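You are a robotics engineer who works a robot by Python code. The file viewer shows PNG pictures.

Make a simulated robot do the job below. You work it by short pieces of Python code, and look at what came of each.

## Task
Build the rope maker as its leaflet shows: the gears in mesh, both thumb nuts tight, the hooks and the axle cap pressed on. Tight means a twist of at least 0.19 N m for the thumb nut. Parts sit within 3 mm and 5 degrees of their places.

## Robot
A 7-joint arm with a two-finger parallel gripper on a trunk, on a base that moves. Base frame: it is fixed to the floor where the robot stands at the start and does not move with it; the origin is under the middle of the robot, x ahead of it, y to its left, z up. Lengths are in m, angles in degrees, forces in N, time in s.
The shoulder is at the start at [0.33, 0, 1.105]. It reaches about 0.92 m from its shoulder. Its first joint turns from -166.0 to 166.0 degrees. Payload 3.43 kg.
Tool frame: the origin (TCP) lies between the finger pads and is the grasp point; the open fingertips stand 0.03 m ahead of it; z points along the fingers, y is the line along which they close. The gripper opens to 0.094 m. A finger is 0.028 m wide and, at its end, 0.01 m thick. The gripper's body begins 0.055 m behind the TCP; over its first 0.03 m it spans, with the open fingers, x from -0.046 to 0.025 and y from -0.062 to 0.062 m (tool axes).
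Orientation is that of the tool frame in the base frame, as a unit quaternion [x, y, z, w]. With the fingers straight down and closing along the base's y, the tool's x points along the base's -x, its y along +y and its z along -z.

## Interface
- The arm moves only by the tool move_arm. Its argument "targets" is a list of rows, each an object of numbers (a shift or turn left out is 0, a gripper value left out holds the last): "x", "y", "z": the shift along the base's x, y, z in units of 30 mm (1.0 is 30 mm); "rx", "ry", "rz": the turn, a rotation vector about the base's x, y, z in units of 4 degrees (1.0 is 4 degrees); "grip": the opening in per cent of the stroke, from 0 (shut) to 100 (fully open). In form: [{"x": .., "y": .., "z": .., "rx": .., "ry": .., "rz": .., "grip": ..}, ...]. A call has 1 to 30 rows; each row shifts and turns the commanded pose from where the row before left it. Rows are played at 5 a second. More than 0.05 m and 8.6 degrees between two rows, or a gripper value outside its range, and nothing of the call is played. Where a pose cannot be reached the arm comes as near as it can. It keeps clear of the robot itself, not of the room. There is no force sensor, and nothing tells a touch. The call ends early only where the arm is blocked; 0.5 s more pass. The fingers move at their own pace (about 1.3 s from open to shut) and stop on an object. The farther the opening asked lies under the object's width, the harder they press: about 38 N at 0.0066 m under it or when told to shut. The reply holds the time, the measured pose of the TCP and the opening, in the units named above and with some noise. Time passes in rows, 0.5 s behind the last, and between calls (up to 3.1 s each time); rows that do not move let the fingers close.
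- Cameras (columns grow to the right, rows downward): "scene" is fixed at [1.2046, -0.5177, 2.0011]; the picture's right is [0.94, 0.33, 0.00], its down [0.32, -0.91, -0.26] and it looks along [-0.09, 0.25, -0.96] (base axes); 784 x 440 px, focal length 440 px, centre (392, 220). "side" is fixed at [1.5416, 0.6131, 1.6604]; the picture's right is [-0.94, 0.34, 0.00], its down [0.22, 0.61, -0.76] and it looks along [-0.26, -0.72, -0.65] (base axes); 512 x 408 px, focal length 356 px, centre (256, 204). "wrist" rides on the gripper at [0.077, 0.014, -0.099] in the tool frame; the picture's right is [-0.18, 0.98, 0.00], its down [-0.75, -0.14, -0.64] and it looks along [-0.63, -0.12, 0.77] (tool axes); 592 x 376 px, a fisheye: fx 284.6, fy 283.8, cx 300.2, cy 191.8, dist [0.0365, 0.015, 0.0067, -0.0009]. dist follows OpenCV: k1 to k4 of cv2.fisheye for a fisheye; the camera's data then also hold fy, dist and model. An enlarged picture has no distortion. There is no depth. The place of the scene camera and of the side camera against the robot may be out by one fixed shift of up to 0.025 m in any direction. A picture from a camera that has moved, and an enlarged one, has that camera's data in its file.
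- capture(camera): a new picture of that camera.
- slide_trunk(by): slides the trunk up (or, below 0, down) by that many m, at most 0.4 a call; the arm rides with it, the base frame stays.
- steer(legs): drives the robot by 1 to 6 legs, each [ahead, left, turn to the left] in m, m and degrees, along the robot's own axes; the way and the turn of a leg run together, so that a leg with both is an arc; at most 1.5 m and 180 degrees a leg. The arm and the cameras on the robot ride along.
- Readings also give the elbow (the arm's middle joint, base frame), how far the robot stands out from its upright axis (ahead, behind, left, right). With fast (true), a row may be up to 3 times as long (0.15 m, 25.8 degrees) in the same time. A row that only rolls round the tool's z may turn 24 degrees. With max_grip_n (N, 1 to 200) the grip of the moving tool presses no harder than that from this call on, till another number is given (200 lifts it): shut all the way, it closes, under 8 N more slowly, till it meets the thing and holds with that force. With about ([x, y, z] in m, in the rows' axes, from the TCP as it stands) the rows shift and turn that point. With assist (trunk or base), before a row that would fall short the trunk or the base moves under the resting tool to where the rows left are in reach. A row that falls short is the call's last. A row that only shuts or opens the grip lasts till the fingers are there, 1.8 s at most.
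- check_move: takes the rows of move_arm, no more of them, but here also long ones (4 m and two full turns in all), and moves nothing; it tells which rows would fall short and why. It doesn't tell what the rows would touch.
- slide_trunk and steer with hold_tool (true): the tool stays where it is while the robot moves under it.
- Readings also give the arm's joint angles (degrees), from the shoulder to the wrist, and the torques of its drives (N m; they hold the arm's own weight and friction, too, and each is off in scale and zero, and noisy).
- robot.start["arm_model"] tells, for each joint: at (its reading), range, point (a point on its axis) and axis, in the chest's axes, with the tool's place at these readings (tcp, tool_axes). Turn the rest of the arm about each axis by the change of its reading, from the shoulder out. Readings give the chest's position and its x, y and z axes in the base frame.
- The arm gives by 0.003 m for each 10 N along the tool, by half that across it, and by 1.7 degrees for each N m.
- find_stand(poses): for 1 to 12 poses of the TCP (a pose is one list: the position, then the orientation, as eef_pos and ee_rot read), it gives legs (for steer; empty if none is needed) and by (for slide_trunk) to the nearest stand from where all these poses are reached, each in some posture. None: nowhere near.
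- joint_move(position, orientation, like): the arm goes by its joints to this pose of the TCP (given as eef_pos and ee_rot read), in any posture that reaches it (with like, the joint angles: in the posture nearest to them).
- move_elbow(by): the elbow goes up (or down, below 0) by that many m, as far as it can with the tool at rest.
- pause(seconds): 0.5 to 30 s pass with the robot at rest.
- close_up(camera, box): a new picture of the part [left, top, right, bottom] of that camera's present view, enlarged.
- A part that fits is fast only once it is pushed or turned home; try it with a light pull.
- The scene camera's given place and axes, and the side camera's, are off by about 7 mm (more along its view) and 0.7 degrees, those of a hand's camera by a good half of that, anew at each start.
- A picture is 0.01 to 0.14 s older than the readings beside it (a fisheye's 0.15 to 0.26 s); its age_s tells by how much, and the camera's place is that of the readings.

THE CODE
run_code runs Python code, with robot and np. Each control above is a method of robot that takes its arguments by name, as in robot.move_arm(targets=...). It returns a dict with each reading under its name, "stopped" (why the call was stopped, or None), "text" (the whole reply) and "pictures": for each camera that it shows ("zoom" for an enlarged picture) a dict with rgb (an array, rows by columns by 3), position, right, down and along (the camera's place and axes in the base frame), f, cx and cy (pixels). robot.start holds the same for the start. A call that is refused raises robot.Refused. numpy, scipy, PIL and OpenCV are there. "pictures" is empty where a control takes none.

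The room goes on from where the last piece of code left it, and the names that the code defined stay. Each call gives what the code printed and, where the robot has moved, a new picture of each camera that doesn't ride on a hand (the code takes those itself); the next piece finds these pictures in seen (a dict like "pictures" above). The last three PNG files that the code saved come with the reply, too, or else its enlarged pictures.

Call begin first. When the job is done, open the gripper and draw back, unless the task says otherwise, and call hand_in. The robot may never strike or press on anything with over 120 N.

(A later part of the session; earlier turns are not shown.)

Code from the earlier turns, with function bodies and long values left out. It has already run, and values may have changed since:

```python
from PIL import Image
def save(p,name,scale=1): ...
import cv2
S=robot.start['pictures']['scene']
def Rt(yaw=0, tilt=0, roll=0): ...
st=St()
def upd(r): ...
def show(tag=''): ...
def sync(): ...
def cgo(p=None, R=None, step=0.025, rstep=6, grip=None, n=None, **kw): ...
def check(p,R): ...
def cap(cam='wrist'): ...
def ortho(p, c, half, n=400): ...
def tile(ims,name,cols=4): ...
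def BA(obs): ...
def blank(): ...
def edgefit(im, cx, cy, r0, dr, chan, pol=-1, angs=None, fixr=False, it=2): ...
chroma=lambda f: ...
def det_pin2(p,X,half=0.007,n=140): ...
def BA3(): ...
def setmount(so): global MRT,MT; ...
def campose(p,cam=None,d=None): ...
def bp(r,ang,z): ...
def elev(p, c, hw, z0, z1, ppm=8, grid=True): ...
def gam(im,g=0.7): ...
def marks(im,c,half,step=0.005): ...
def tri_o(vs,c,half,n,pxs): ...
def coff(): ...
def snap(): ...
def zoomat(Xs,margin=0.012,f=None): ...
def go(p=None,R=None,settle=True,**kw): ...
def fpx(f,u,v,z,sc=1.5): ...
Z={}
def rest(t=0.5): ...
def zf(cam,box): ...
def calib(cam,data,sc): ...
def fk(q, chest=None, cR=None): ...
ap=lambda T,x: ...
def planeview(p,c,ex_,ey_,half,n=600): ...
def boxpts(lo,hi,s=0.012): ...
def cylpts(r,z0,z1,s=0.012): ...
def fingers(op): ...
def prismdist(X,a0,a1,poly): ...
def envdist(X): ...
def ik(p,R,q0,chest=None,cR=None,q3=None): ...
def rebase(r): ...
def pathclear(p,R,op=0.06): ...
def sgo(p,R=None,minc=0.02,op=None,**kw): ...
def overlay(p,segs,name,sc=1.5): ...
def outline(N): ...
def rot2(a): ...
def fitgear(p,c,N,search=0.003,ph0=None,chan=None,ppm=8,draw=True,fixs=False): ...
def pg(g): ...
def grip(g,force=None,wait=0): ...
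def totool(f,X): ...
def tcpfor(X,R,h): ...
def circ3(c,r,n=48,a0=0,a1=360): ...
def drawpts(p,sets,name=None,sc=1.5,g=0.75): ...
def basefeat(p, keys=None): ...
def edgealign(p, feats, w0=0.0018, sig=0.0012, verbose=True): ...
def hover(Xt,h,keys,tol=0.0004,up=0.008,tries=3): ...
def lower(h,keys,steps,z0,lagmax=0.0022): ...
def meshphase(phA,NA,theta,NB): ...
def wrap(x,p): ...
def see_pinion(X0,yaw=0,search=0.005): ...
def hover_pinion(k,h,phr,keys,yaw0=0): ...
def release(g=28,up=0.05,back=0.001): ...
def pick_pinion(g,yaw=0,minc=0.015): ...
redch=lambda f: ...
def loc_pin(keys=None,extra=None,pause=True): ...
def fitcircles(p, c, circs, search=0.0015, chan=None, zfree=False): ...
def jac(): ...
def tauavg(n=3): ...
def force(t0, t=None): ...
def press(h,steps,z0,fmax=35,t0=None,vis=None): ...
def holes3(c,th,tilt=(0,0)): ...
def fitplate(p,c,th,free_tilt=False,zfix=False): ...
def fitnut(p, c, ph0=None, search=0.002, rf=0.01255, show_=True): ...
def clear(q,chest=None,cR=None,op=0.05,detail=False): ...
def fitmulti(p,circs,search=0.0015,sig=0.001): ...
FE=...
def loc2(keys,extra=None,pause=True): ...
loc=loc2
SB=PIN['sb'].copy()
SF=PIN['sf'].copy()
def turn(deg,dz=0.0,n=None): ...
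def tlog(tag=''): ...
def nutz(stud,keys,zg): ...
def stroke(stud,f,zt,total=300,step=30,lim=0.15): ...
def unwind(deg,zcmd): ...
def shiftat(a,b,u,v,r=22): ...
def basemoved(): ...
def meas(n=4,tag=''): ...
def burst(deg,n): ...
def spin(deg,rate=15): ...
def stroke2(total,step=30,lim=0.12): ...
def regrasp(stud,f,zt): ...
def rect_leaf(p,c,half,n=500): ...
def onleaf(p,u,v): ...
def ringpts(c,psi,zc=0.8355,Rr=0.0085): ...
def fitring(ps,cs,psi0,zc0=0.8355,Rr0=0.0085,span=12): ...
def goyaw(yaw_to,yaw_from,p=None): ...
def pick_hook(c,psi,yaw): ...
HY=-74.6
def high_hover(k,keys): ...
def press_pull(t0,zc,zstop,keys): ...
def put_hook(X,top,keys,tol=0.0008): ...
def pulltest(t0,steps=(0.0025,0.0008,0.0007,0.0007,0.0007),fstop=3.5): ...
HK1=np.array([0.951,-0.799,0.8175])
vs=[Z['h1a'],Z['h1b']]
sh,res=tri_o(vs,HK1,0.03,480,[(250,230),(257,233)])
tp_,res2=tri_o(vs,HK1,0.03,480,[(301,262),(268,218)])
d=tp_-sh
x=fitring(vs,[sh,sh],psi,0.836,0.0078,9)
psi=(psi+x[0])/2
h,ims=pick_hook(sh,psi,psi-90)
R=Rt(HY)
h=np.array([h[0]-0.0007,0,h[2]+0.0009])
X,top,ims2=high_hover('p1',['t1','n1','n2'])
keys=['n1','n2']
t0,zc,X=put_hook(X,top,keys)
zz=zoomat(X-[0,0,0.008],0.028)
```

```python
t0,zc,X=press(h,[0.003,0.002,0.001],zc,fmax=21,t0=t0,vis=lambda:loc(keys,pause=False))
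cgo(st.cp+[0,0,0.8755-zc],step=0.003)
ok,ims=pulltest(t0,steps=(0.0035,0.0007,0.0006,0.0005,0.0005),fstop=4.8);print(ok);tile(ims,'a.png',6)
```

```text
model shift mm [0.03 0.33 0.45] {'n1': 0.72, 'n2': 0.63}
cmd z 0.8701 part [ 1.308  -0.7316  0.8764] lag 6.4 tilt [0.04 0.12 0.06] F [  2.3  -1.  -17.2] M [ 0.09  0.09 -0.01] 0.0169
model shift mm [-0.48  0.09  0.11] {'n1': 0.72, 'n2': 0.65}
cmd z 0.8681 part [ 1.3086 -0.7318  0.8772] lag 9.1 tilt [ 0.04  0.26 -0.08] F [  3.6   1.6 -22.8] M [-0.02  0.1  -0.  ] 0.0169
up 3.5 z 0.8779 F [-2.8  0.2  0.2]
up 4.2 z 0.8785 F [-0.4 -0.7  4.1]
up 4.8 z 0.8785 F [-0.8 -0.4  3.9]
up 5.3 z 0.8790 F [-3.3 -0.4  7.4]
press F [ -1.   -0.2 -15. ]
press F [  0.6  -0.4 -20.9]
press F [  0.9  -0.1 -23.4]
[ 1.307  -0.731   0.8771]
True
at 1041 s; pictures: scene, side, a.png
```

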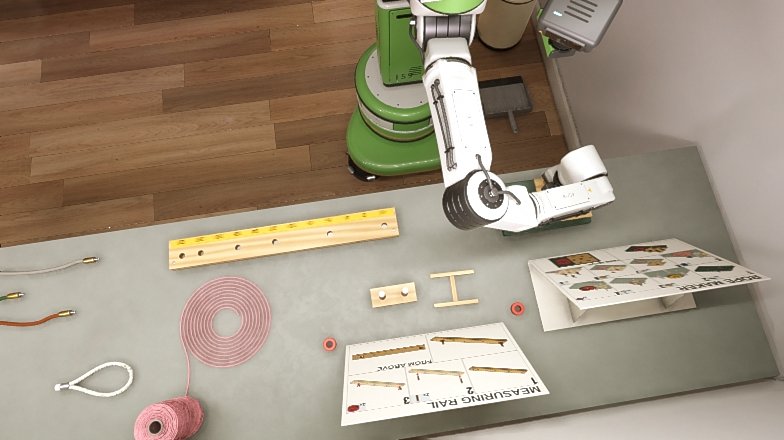

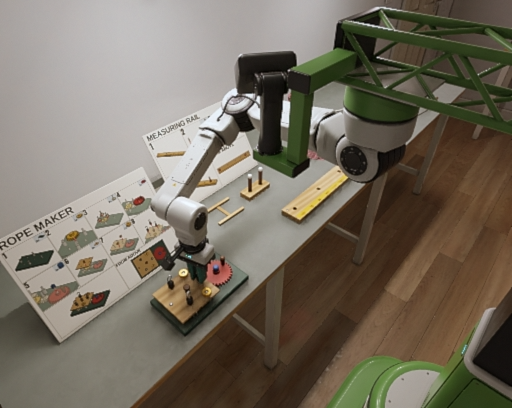

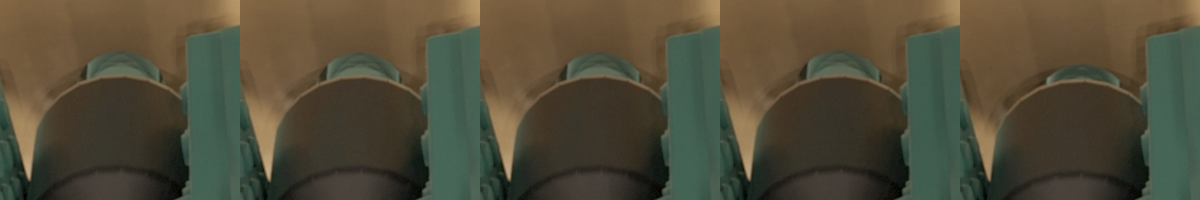

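```python
cgo(st.cp+[0,0,0.0008]);release(30,0.08,0.0);sgo([1.31,-0.735,0.985]);sgo([1.30,-0.775,0.99],Rt(0),grip=100,rstep=8);f=rest()
q=zoomat([[1.19,-0.66,0.82],[1.43,-0.66,0.82],[1.19,-0.80,0.82],[1.43,-0.80,0.85]],0.01)
tile([marks(ortho(q,[1.31,-0.731,0.85],0.14,840),None,0.14,0.01)[160:680]],'a.png')
Rv=Rt(0,-52);Pp=np.array([1.325,-0.73,0.84])-Rv@np.array([0.015,0,0.16]);print(Pp,Pp+Rv@MT,check(Pp,Rv))
sgo([1.325,-0.62,0.99],Rt(0,-25));sgo(Pp+[0,0,0.03],Rv);sgo(Pp,Rv);f=rest();show();print(st.elbow)
qq=zoomat([[1.22,-0.73,0.82],[1.42,-0.70,0.82],[1.37,-0.73,0.91]],0.012);Image.fromarray(gam(qq['rgb'][::-1,::-1],0.65)).resize((1100,1100),Image.LANCZOS).crop((0,200,1100,900)).save('b.png')
```

```text
[ 1.325  -0.6132  0.9503] [ 1.3439 -0.4833  0.9474] every row is in reach
 t 1052.9 p [ 1.3248 -0.615   0.9505] yaw -0.16 z-ax [-0.0039 -0.7889 -0.6145] open 0.0933 q [ -36.6   91.6 -122.8  123.2 -121.7  112.5  -15.5] stopped None
[ 1.2716 -0.7252  1.2527]
at 1053 s; pictures: scene, side, a.png, b.png
```

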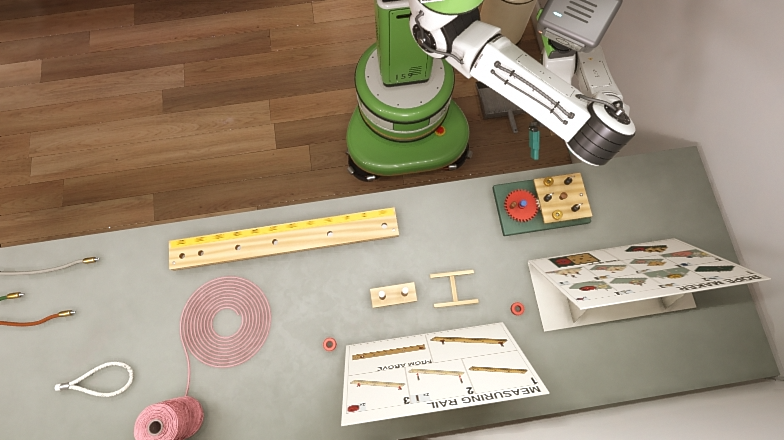

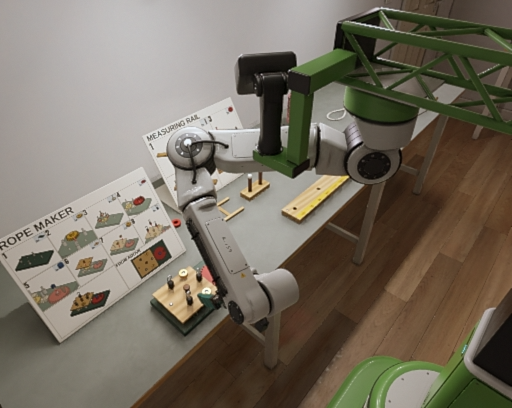

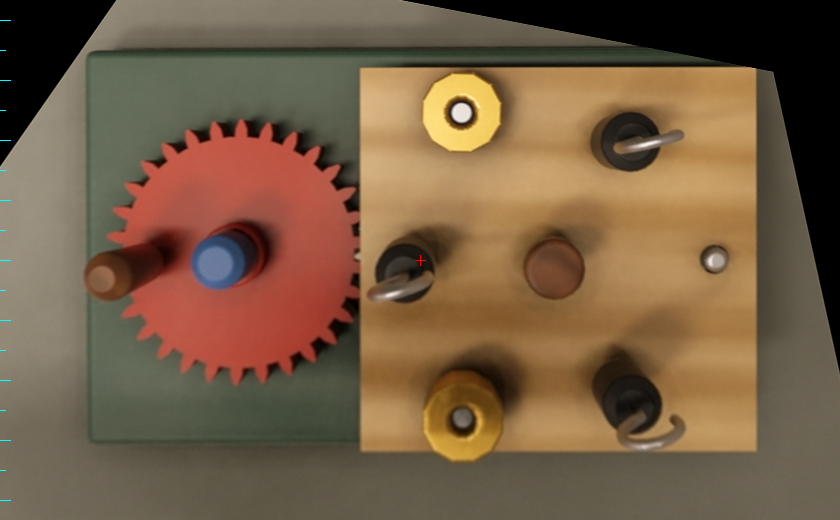

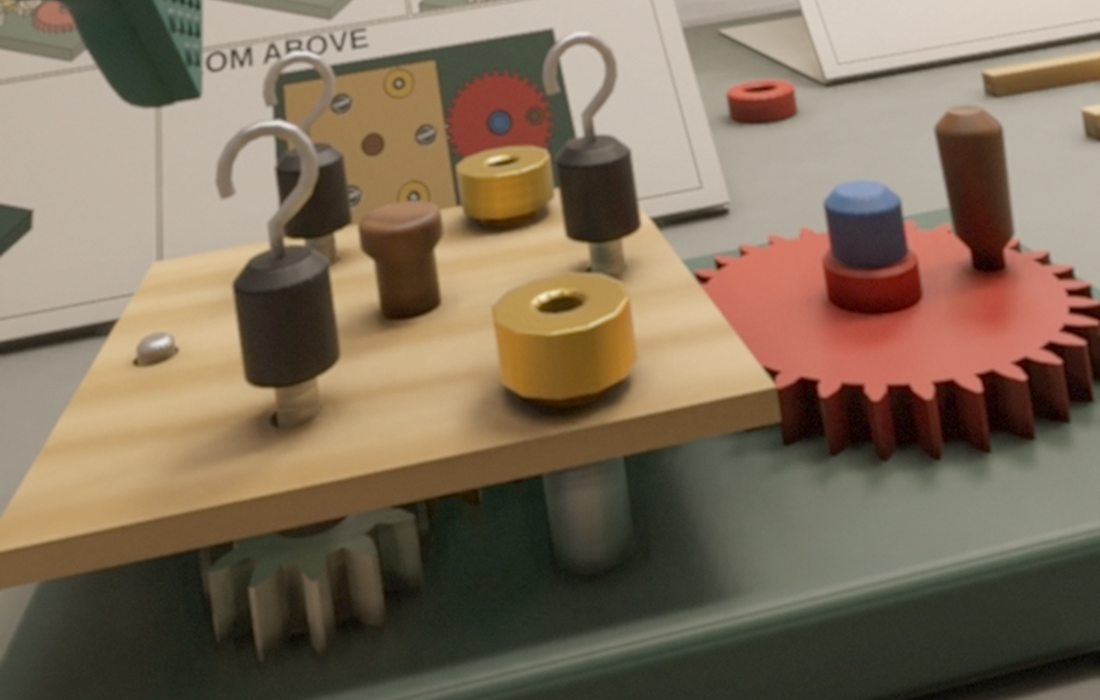

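```python
sgo([1.325,-0.60,1.0],Rt(0,-30));sgo([1.25,-0.66,1.10],Rt(0));sgo([1.05,-0.70,1.17],Rt(0),grip=100)
upd(robot.steer(legs=[[-0.06,0,0]]));upd(robot.pause(seconds=3));sync();show()
s2=cap('scene');A=S['rgb'].astype(np.float32);B=s2['rgb'].astype(np.float32);B*=A[250:].mean((0,1))/B[250:].mean((0,1))
dm=np.clip(np.abs(cv2.GaussianBlur(A,(0,0),0.8)-cv2.GaussianBlur(B,(0,0),0.8)).max(2)*3,0,255).astype(np.uint8)
Image.fromarray(dm).resize((1176,660)).save('a.png')
z2=basemoved();save(zf('side',[135,240,260,340]),'b.png',1.8)
```

```text
STOPPED stopped in row 5: the arm was blocked (arm near the robot's body); the commanded pose is now the measured one
Traceback (most recent call last):
  File "code33", line 18, in sgo
    return go(p,R,**kw)
  File "code21", line 27, in go
    r=cgo(None if p is None else np.array(p,float)-coff(),R,**kw)
  File "code9", line 43, in cgo
    r=play(rows,**kw); st.cp=p; st.cR=R; return r
  File "code9", line 37, in play
    print('STOPPED',r['stopped']); sync(); raise RuntimeError(r['text'])
                                           ^^^^^^^^^^^^^^^^^^^^^^^^^^^^^
RuntimeError: time: 1056.1
eef_pos: [1.4343, 0.0571, 1.0452]
ee_rot: [0.508, 0.849, -0.076, 0.123]
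opening: 0.0933
joint angles: [-2.0, 93.3, -92.9, 132.6, -101.2, 97.5, -46.0]
joint torques: [-1.36, 14.62, 8.17, 1.52, 0.33, 0.05, 0.27]
elbow: [1.3354, -0.2116, 1.2804]
joints allow a turn about the tool's z of: [220.0, -130.0]
trunk travel left (down, up): [-0.455, 0.155]
robot x, y, heading: [0.9604, 0.3859, -62.0]
stands out: [0.773, 0.45, 0.36, 0.332]
chest position: [1.1165, 0.0912, 1.2596]
chest axes: [[0.4713, -0.8819, -0.0003], [0.8819, 0.4713, 0.0002], [0.0, -0.0003, 1.0]]
stopped in row 5: the arm was blocked (arm near the robot's body); the commanded pose is now the measured one
at 1056 s; pictures: scene, side
```

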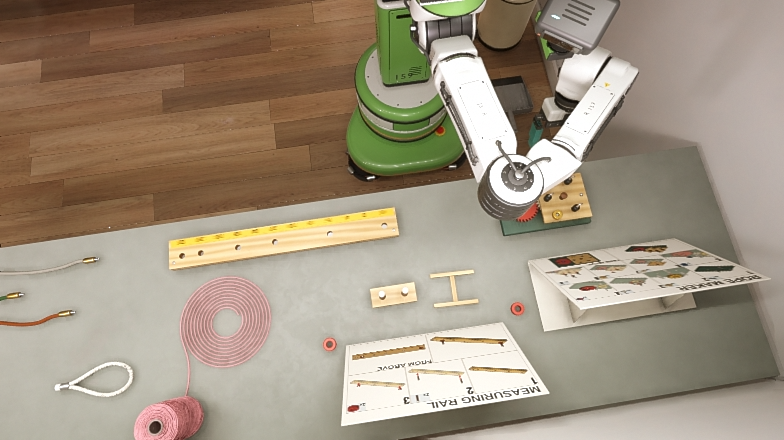

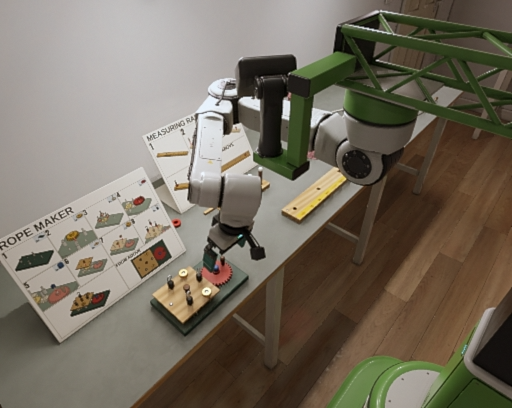

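```python
st.offs=[];show();print(check(np.array([1.27,-0.72,1.03]),Rt(0)))
sgo([1.27,-0.72,1.03],Rt(0),step=0.015);show()
sgo([1.02,-0.76,1.05],Rt(0));sgo([0.98,-0.76,1.17],Rt(0),grip=100);show();print(st.elbow)
upd(robot.steer(legs=[[-0.06,0,0]]));upd(robot.pause(seconds=3));sync();show()
s2=cap('scene');A=S['rgb'].astype(np.float32);B=s2['rgb'].astype(np.float32);B*=A[250:].mean((0,1))/B[250:].mean((0,1))
dm=np.clip(np.abs(cv2.GaussianBlur(A,(0,0),0.8)-cv2.GaussianBlur(B,(0,0),0.8)).max(2)*3,0,255).astype(np.uint8)
Image.fromarray(dm).resize((1176,660)).save('a.png')
z2=basemoved();save(zf('side',[135,240,260,340]),'b.png',1.8)
```

```text
t 1056.1 p [ 1.2907 -0.6281  1.0452] yaw -0.05 z-ax [-0.0042 -0.2861 -0.9582] open 0.0933 q [  -2.    93.3  -92.9  132.6 -101.2   97.5  -46. ] stopped stopped in row 5: the arm was blocked (arm near the robot's body); the commanded pose is now the measured one
every row is in reach
 t 1058.0 p [ 1.2699 -0.7192  1.0302] yaw 0.18 z-ax [ 0.0021 -0.0034 -1.    ] open 0.0933 q [ 16.9  88.2 -92.9 118.8 -93.   88.4 -78.3] stopped None
 t 1062.3 p [ 0.9792 -0.7587  1.169 ] yaw 0.18 z-ax [ 0.0003 -0.0045 -1.    ] open 0.0933 q [  71.5  100.3  -77.5  125.5  -74.5   93.9 -124.6] stopped None
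[ 0.6942 -0.597   1.3403]
 t 1066.5 p [ 0.9801 -0.6991  1.1685] yaw 0.18 z-ax [ 0.0003 -0.0045 -1.    ] open 0.0933 q [  71.4  100.4  -77.5  125.5  -74.5   93.9 -124.6] stopped None
corner (330, 32) (array([-0.43, -0.08]), 0.96)
corner (480, 138) (array([-0.17, -0.09]), 1.0)
corner (48, 254) (array([-0.56, -0.56]), 0.97)
corner (198, 385) (array([0.58, 1.77]), 0.79)
at 1067 s; pictures: scene, side, a.png, b.png
```

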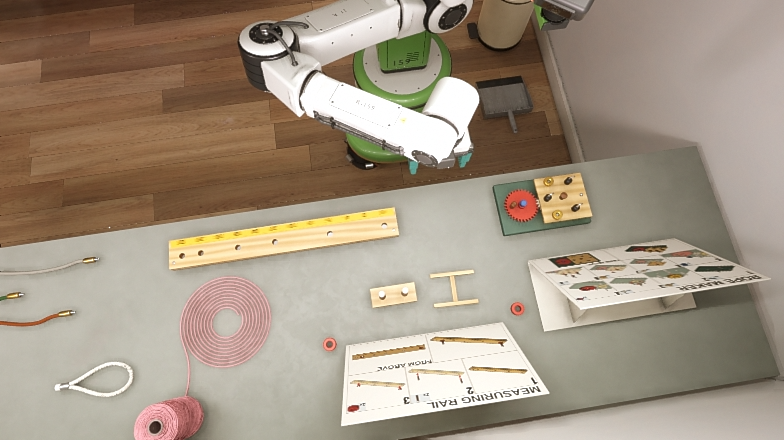

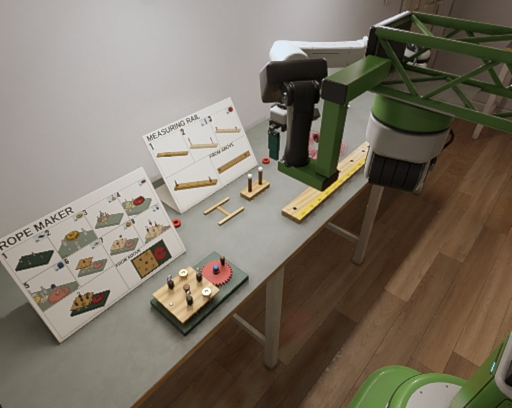

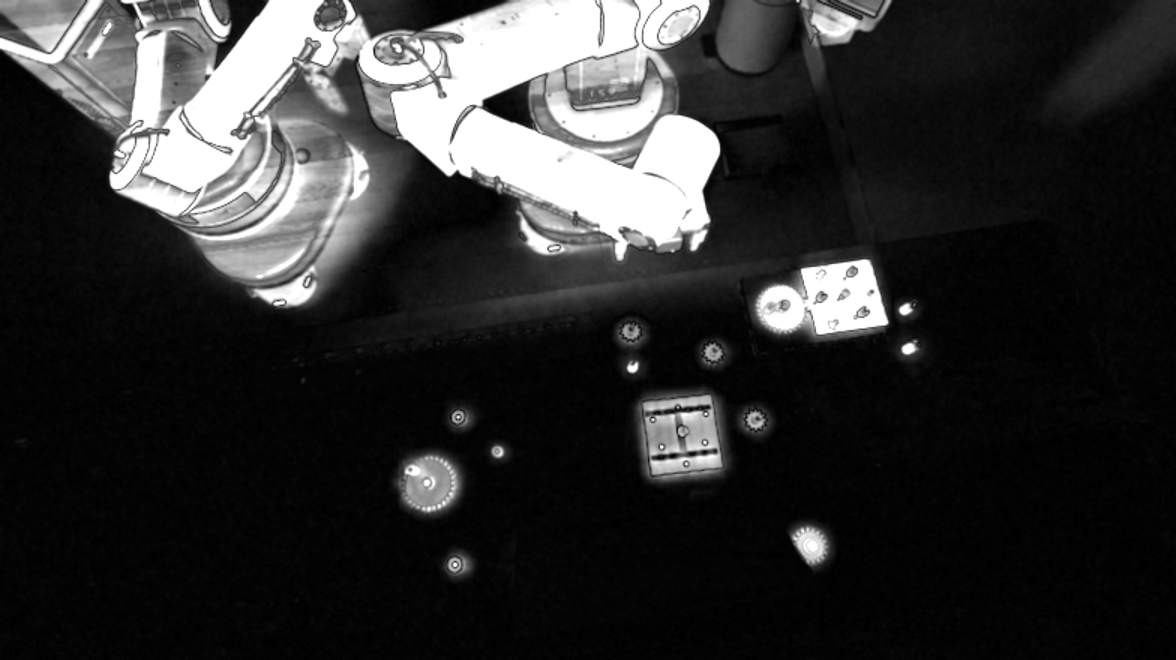

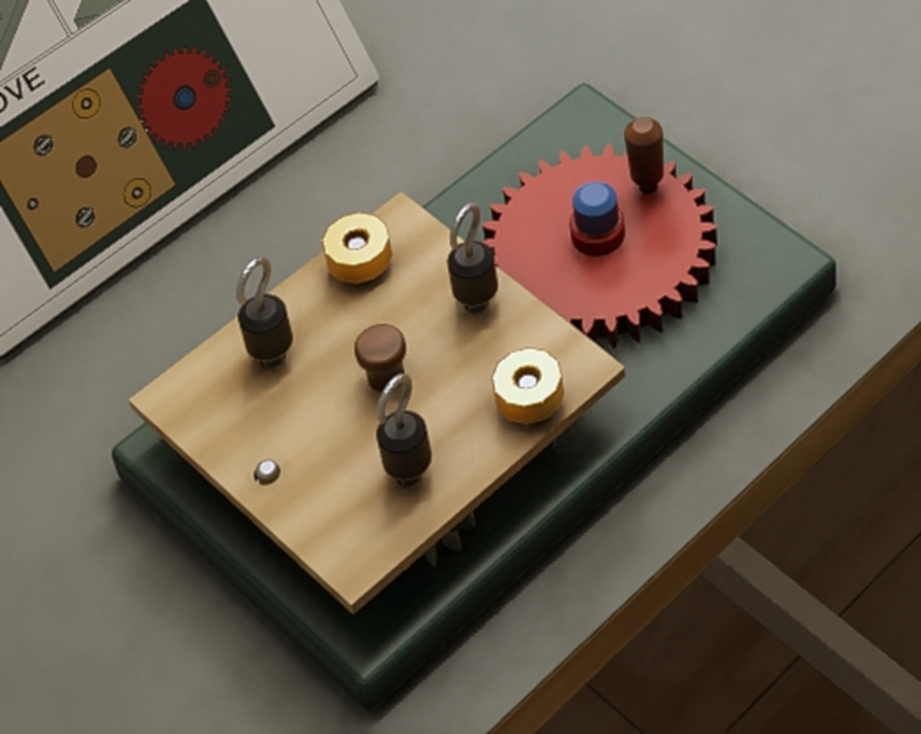

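Request:
hand_in()

```text
Handed in.
```

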